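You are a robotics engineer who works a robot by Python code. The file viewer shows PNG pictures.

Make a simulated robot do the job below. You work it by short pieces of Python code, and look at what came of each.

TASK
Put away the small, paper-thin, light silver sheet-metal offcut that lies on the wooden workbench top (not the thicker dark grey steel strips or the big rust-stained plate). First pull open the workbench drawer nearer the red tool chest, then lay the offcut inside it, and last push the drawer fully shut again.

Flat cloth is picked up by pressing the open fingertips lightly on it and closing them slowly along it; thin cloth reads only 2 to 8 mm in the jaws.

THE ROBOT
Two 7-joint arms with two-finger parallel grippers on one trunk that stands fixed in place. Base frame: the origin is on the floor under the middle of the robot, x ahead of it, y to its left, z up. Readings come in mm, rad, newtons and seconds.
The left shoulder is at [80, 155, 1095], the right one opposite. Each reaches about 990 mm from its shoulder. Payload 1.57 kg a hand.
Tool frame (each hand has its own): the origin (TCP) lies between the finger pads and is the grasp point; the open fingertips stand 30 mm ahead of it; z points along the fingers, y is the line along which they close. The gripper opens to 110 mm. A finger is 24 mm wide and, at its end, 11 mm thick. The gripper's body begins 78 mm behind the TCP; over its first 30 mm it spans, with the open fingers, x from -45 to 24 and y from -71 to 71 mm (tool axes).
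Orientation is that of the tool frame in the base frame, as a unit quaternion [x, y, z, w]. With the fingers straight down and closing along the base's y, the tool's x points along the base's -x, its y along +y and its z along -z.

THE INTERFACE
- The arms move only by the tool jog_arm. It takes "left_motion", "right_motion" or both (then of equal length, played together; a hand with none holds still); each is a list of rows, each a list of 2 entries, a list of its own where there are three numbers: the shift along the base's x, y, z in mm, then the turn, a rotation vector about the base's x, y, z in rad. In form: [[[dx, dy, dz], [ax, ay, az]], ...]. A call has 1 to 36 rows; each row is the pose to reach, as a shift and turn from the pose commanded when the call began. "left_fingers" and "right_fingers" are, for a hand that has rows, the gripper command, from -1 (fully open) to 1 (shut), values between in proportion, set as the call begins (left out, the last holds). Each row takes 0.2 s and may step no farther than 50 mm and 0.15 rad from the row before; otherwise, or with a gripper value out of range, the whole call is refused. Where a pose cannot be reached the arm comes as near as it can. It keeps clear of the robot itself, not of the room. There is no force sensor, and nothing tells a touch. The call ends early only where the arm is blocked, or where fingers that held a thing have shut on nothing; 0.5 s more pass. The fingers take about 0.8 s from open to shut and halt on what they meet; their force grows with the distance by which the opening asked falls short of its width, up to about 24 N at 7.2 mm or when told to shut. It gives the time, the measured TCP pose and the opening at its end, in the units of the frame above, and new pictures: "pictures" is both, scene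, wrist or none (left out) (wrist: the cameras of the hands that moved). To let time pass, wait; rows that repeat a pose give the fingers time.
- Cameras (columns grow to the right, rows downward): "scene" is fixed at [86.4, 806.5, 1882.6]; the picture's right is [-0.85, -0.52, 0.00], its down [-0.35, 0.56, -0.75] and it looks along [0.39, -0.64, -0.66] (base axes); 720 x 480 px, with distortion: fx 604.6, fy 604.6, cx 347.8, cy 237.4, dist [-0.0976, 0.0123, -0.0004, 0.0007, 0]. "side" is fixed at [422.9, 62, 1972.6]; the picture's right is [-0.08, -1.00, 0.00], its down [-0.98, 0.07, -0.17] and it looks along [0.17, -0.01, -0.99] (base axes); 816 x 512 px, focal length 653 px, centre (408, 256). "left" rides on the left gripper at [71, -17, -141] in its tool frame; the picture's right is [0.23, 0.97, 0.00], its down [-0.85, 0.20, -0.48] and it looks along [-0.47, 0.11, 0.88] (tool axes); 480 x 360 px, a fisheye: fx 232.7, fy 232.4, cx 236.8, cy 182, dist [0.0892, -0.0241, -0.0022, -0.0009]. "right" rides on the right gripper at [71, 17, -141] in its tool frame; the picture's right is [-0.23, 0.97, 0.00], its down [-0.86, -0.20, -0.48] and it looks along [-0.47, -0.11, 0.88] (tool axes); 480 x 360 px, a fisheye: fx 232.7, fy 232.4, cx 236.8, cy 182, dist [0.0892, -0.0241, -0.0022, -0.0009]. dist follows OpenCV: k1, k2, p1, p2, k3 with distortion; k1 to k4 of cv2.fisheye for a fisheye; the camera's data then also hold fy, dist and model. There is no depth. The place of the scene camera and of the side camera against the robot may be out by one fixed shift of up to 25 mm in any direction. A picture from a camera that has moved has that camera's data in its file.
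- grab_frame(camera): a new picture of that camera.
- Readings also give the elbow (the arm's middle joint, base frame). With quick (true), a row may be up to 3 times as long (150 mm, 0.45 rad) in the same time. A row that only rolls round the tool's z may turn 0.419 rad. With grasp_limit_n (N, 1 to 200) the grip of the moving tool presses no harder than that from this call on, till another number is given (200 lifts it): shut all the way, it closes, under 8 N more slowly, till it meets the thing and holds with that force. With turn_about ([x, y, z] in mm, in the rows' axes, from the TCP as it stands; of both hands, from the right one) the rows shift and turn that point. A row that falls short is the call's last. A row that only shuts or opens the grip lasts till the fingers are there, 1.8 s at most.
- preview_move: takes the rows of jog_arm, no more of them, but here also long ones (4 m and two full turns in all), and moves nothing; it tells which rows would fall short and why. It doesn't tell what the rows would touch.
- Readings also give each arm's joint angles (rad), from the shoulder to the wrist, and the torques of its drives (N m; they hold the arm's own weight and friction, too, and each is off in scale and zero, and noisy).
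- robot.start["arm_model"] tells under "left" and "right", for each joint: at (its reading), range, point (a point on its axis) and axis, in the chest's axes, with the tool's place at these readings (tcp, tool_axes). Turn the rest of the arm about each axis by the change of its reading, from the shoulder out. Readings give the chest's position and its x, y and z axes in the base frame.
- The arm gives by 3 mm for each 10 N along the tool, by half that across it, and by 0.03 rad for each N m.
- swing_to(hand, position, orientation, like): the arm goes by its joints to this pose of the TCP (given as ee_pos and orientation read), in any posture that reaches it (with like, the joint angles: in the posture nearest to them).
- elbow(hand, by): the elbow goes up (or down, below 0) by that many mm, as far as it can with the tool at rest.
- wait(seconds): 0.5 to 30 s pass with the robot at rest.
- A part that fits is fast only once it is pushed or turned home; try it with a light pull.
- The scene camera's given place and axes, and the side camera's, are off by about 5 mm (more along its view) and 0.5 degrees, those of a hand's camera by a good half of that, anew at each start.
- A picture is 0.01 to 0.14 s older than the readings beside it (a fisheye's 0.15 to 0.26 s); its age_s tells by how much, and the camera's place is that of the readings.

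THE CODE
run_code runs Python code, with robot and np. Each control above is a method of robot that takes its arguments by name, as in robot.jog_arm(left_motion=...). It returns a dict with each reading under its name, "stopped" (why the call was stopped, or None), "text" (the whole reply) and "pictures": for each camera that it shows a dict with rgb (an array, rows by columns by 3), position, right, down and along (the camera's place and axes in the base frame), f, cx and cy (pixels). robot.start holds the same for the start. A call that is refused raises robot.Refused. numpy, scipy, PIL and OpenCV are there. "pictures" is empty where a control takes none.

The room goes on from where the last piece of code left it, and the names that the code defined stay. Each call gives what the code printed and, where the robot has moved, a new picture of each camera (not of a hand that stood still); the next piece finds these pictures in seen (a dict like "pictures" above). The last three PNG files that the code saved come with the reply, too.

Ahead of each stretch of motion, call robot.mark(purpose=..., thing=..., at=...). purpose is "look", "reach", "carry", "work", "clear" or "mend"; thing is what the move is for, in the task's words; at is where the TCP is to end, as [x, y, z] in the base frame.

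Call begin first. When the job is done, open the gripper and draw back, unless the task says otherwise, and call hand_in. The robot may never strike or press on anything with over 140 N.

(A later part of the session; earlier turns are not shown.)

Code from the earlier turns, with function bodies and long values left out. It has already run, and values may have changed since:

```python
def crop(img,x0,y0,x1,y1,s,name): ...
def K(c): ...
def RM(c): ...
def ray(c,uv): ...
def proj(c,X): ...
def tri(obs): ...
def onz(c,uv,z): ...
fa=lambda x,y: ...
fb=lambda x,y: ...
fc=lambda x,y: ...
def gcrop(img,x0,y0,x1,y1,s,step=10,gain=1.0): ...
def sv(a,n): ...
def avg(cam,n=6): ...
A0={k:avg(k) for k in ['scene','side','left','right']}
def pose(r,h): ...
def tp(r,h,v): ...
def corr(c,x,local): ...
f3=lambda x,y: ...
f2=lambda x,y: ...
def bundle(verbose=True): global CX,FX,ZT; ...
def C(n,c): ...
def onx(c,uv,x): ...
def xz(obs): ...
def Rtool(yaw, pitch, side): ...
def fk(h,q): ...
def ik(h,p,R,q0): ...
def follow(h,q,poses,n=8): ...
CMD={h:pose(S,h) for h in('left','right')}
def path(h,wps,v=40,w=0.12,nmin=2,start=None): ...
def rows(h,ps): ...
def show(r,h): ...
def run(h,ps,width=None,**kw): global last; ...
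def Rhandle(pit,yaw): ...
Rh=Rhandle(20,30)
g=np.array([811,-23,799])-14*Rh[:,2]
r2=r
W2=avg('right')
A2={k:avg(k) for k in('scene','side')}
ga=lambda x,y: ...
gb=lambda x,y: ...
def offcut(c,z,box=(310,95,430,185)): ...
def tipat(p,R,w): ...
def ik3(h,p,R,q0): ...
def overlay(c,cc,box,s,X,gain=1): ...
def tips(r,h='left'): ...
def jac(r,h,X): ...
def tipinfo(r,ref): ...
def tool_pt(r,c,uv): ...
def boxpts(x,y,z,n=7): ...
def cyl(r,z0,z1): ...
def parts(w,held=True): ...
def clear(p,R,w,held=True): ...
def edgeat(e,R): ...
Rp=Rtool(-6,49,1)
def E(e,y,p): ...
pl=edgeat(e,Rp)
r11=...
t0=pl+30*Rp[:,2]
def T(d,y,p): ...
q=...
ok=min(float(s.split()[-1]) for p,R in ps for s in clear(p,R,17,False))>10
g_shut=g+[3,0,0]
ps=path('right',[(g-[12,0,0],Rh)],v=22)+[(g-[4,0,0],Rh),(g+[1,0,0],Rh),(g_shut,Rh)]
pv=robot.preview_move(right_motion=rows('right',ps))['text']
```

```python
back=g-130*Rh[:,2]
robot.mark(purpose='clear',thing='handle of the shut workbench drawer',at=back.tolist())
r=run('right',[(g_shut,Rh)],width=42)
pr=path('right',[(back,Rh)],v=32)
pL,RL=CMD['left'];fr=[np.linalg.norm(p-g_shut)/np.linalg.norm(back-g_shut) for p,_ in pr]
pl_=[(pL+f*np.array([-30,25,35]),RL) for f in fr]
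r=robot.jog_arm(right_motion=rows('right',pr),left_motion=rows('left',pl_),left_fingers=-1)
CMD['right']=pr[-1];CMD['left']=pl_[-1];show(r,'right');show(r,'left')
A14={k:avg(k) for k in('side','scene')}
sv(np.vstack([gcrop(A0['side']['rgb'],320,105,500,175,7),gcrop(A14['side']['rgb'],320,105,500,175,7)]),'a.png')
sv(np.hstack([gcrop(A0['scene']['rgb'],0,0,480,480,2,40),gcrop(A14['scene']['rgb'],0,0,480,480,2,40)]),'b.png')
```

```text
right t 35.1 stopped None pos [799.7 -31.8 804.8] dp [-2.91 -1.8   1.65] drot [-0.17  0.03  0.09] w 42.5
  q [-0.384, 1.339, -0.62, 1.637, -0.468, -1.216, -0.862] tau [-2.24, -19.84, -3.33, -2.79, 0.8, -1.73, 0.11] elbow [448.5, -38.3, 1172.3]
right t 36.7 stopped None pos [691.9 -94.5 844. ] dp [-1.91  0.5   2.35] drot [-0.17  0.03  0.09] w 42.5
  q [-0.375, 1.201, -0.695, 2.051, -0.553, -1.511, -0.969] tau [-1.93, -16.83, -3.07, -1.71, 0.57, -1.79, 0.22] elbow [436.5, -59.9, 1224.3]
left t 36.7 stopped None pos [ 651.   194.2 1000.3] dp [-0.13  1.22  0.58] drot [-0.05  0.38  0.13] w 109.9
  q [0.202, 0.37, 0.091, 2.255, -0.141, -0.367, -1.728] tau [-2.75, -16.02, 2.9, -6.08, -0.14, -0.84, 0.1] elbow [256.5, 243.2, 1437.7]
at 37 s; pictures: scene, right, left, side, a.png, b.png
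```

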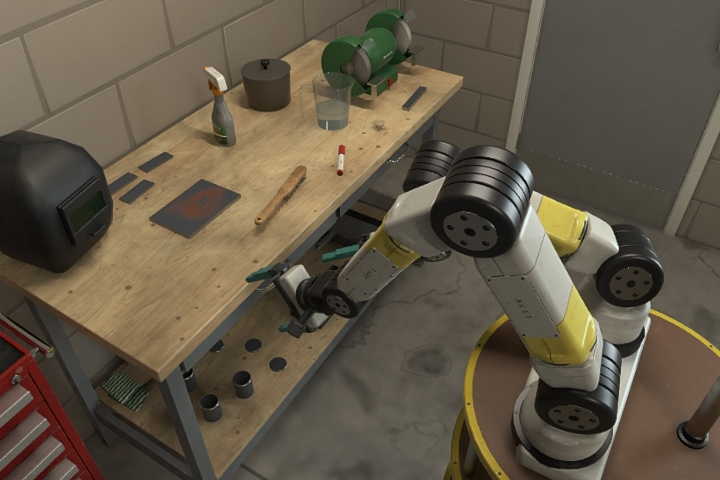

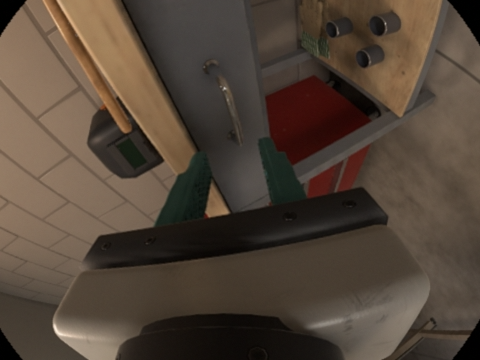

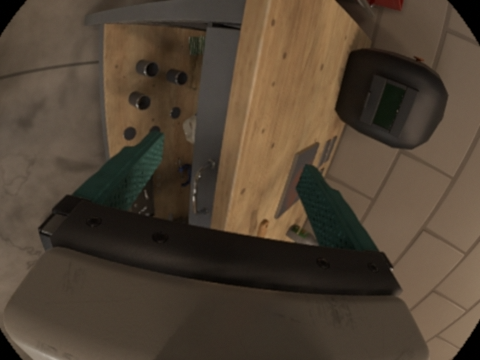

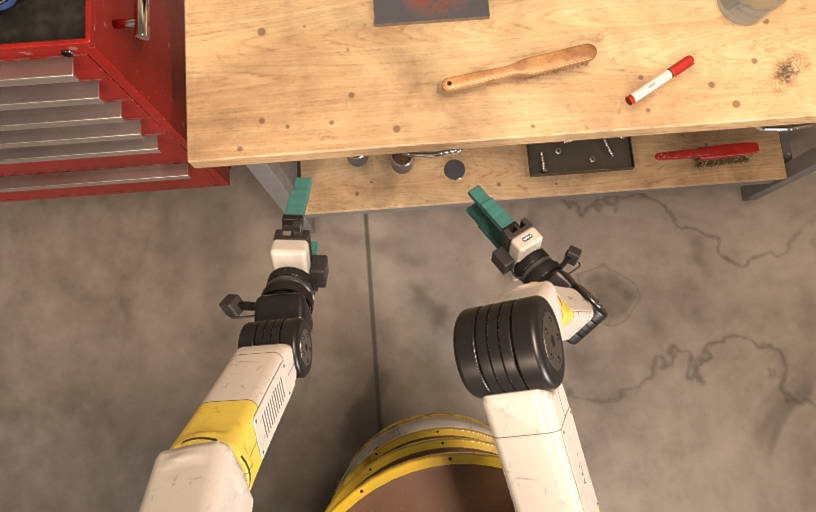

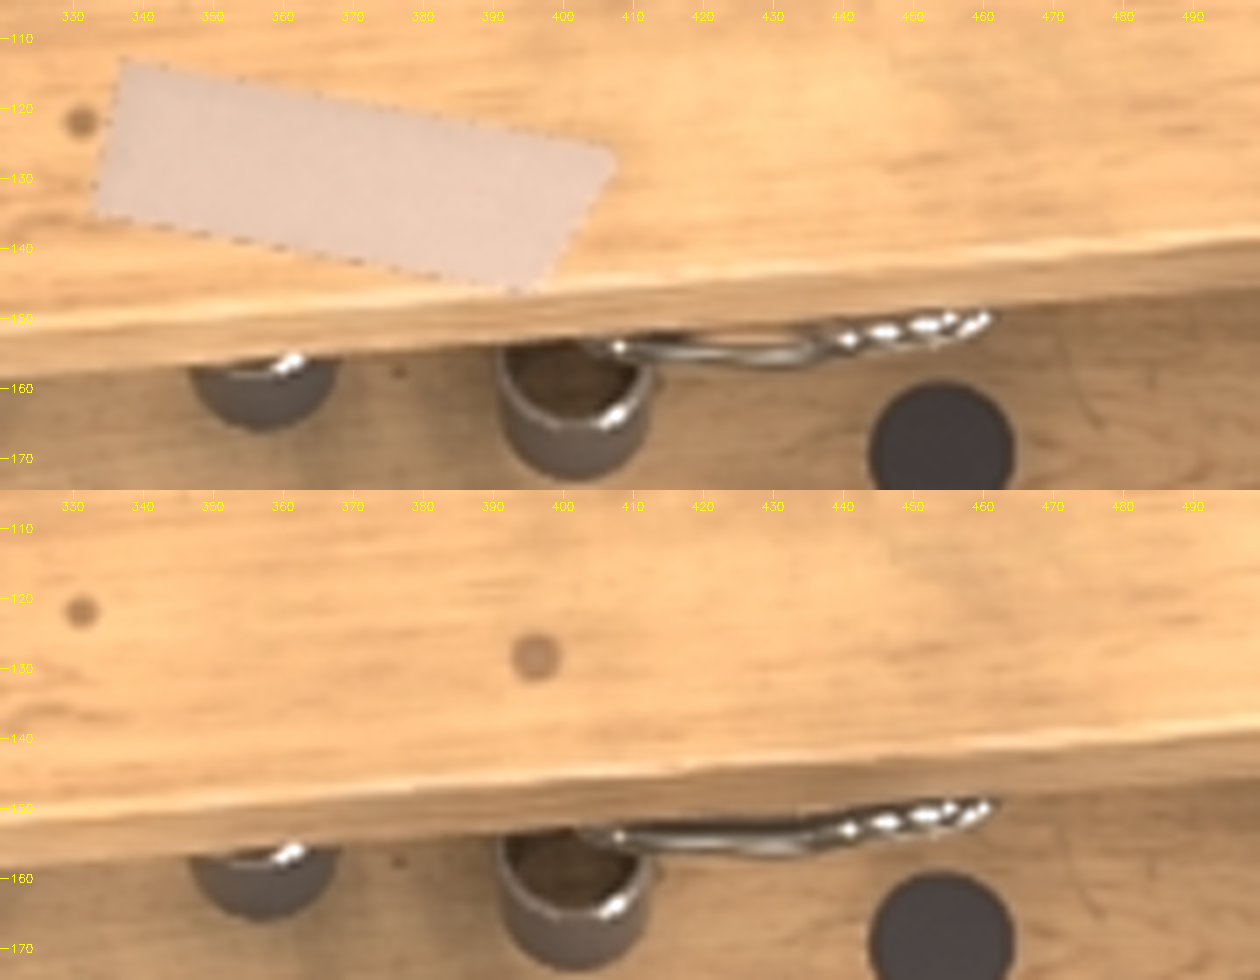

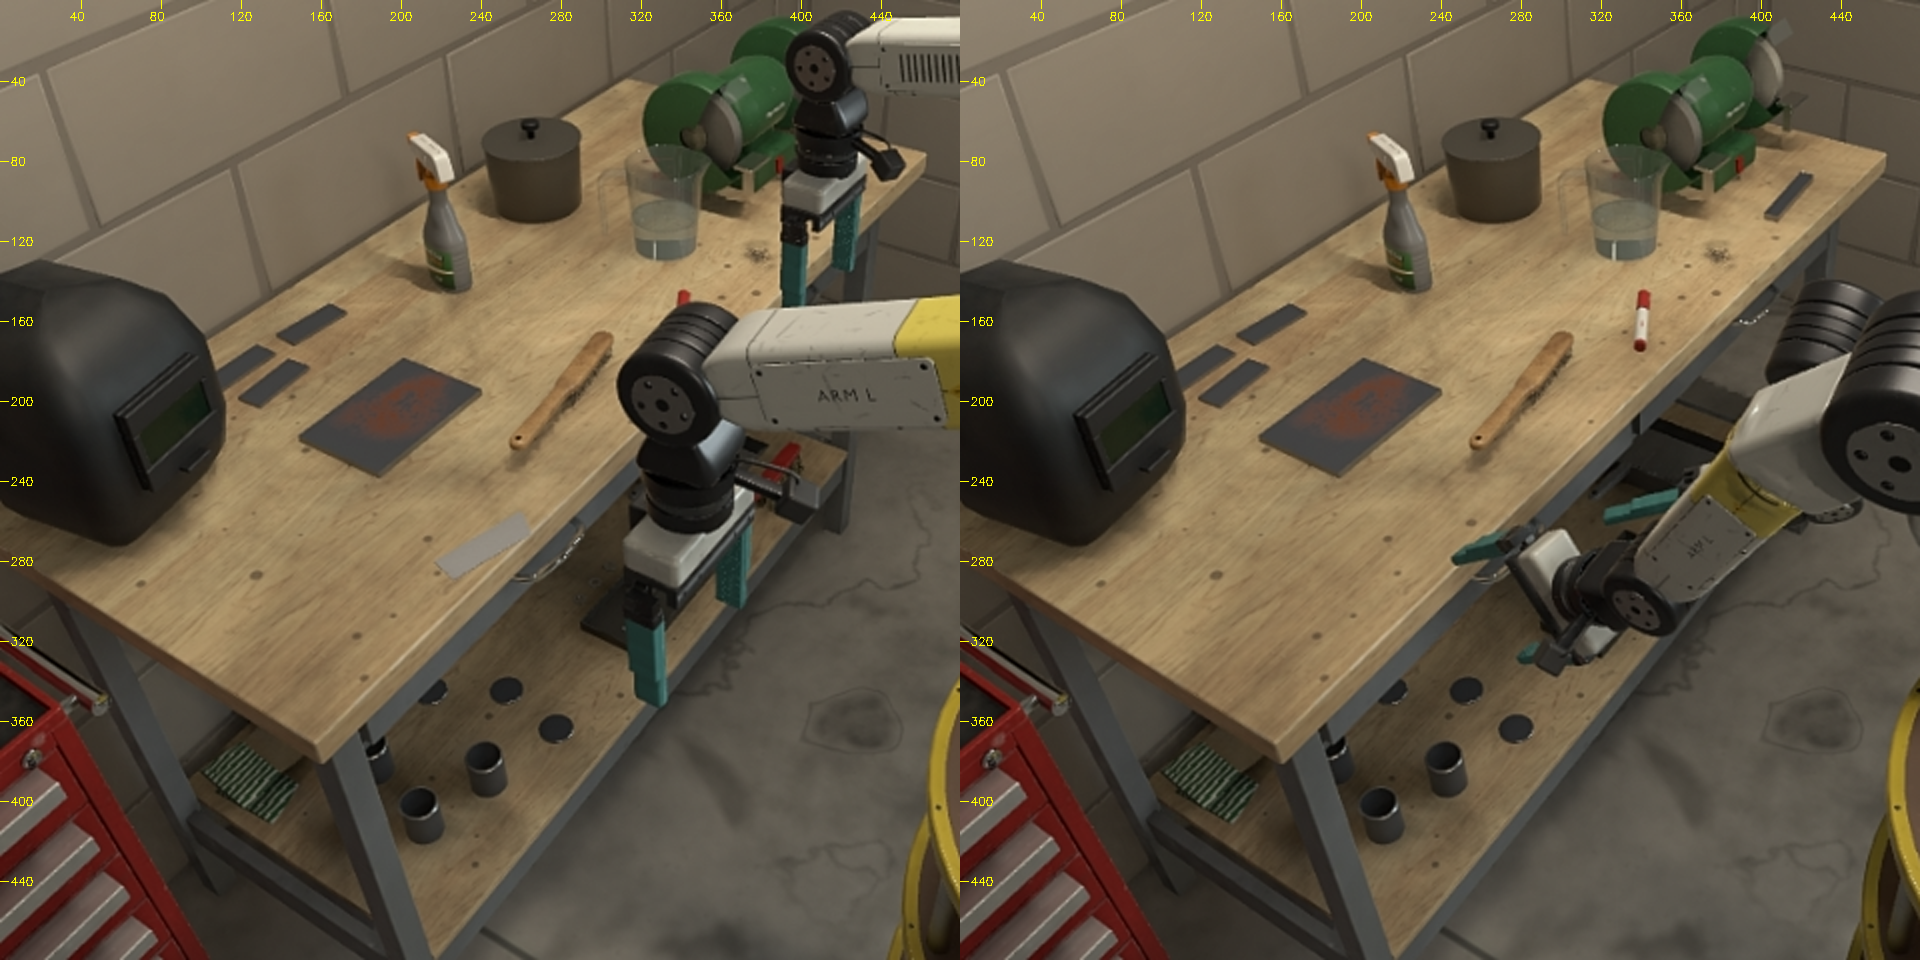

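Request:
hand_in()

```text
Handed in.
```

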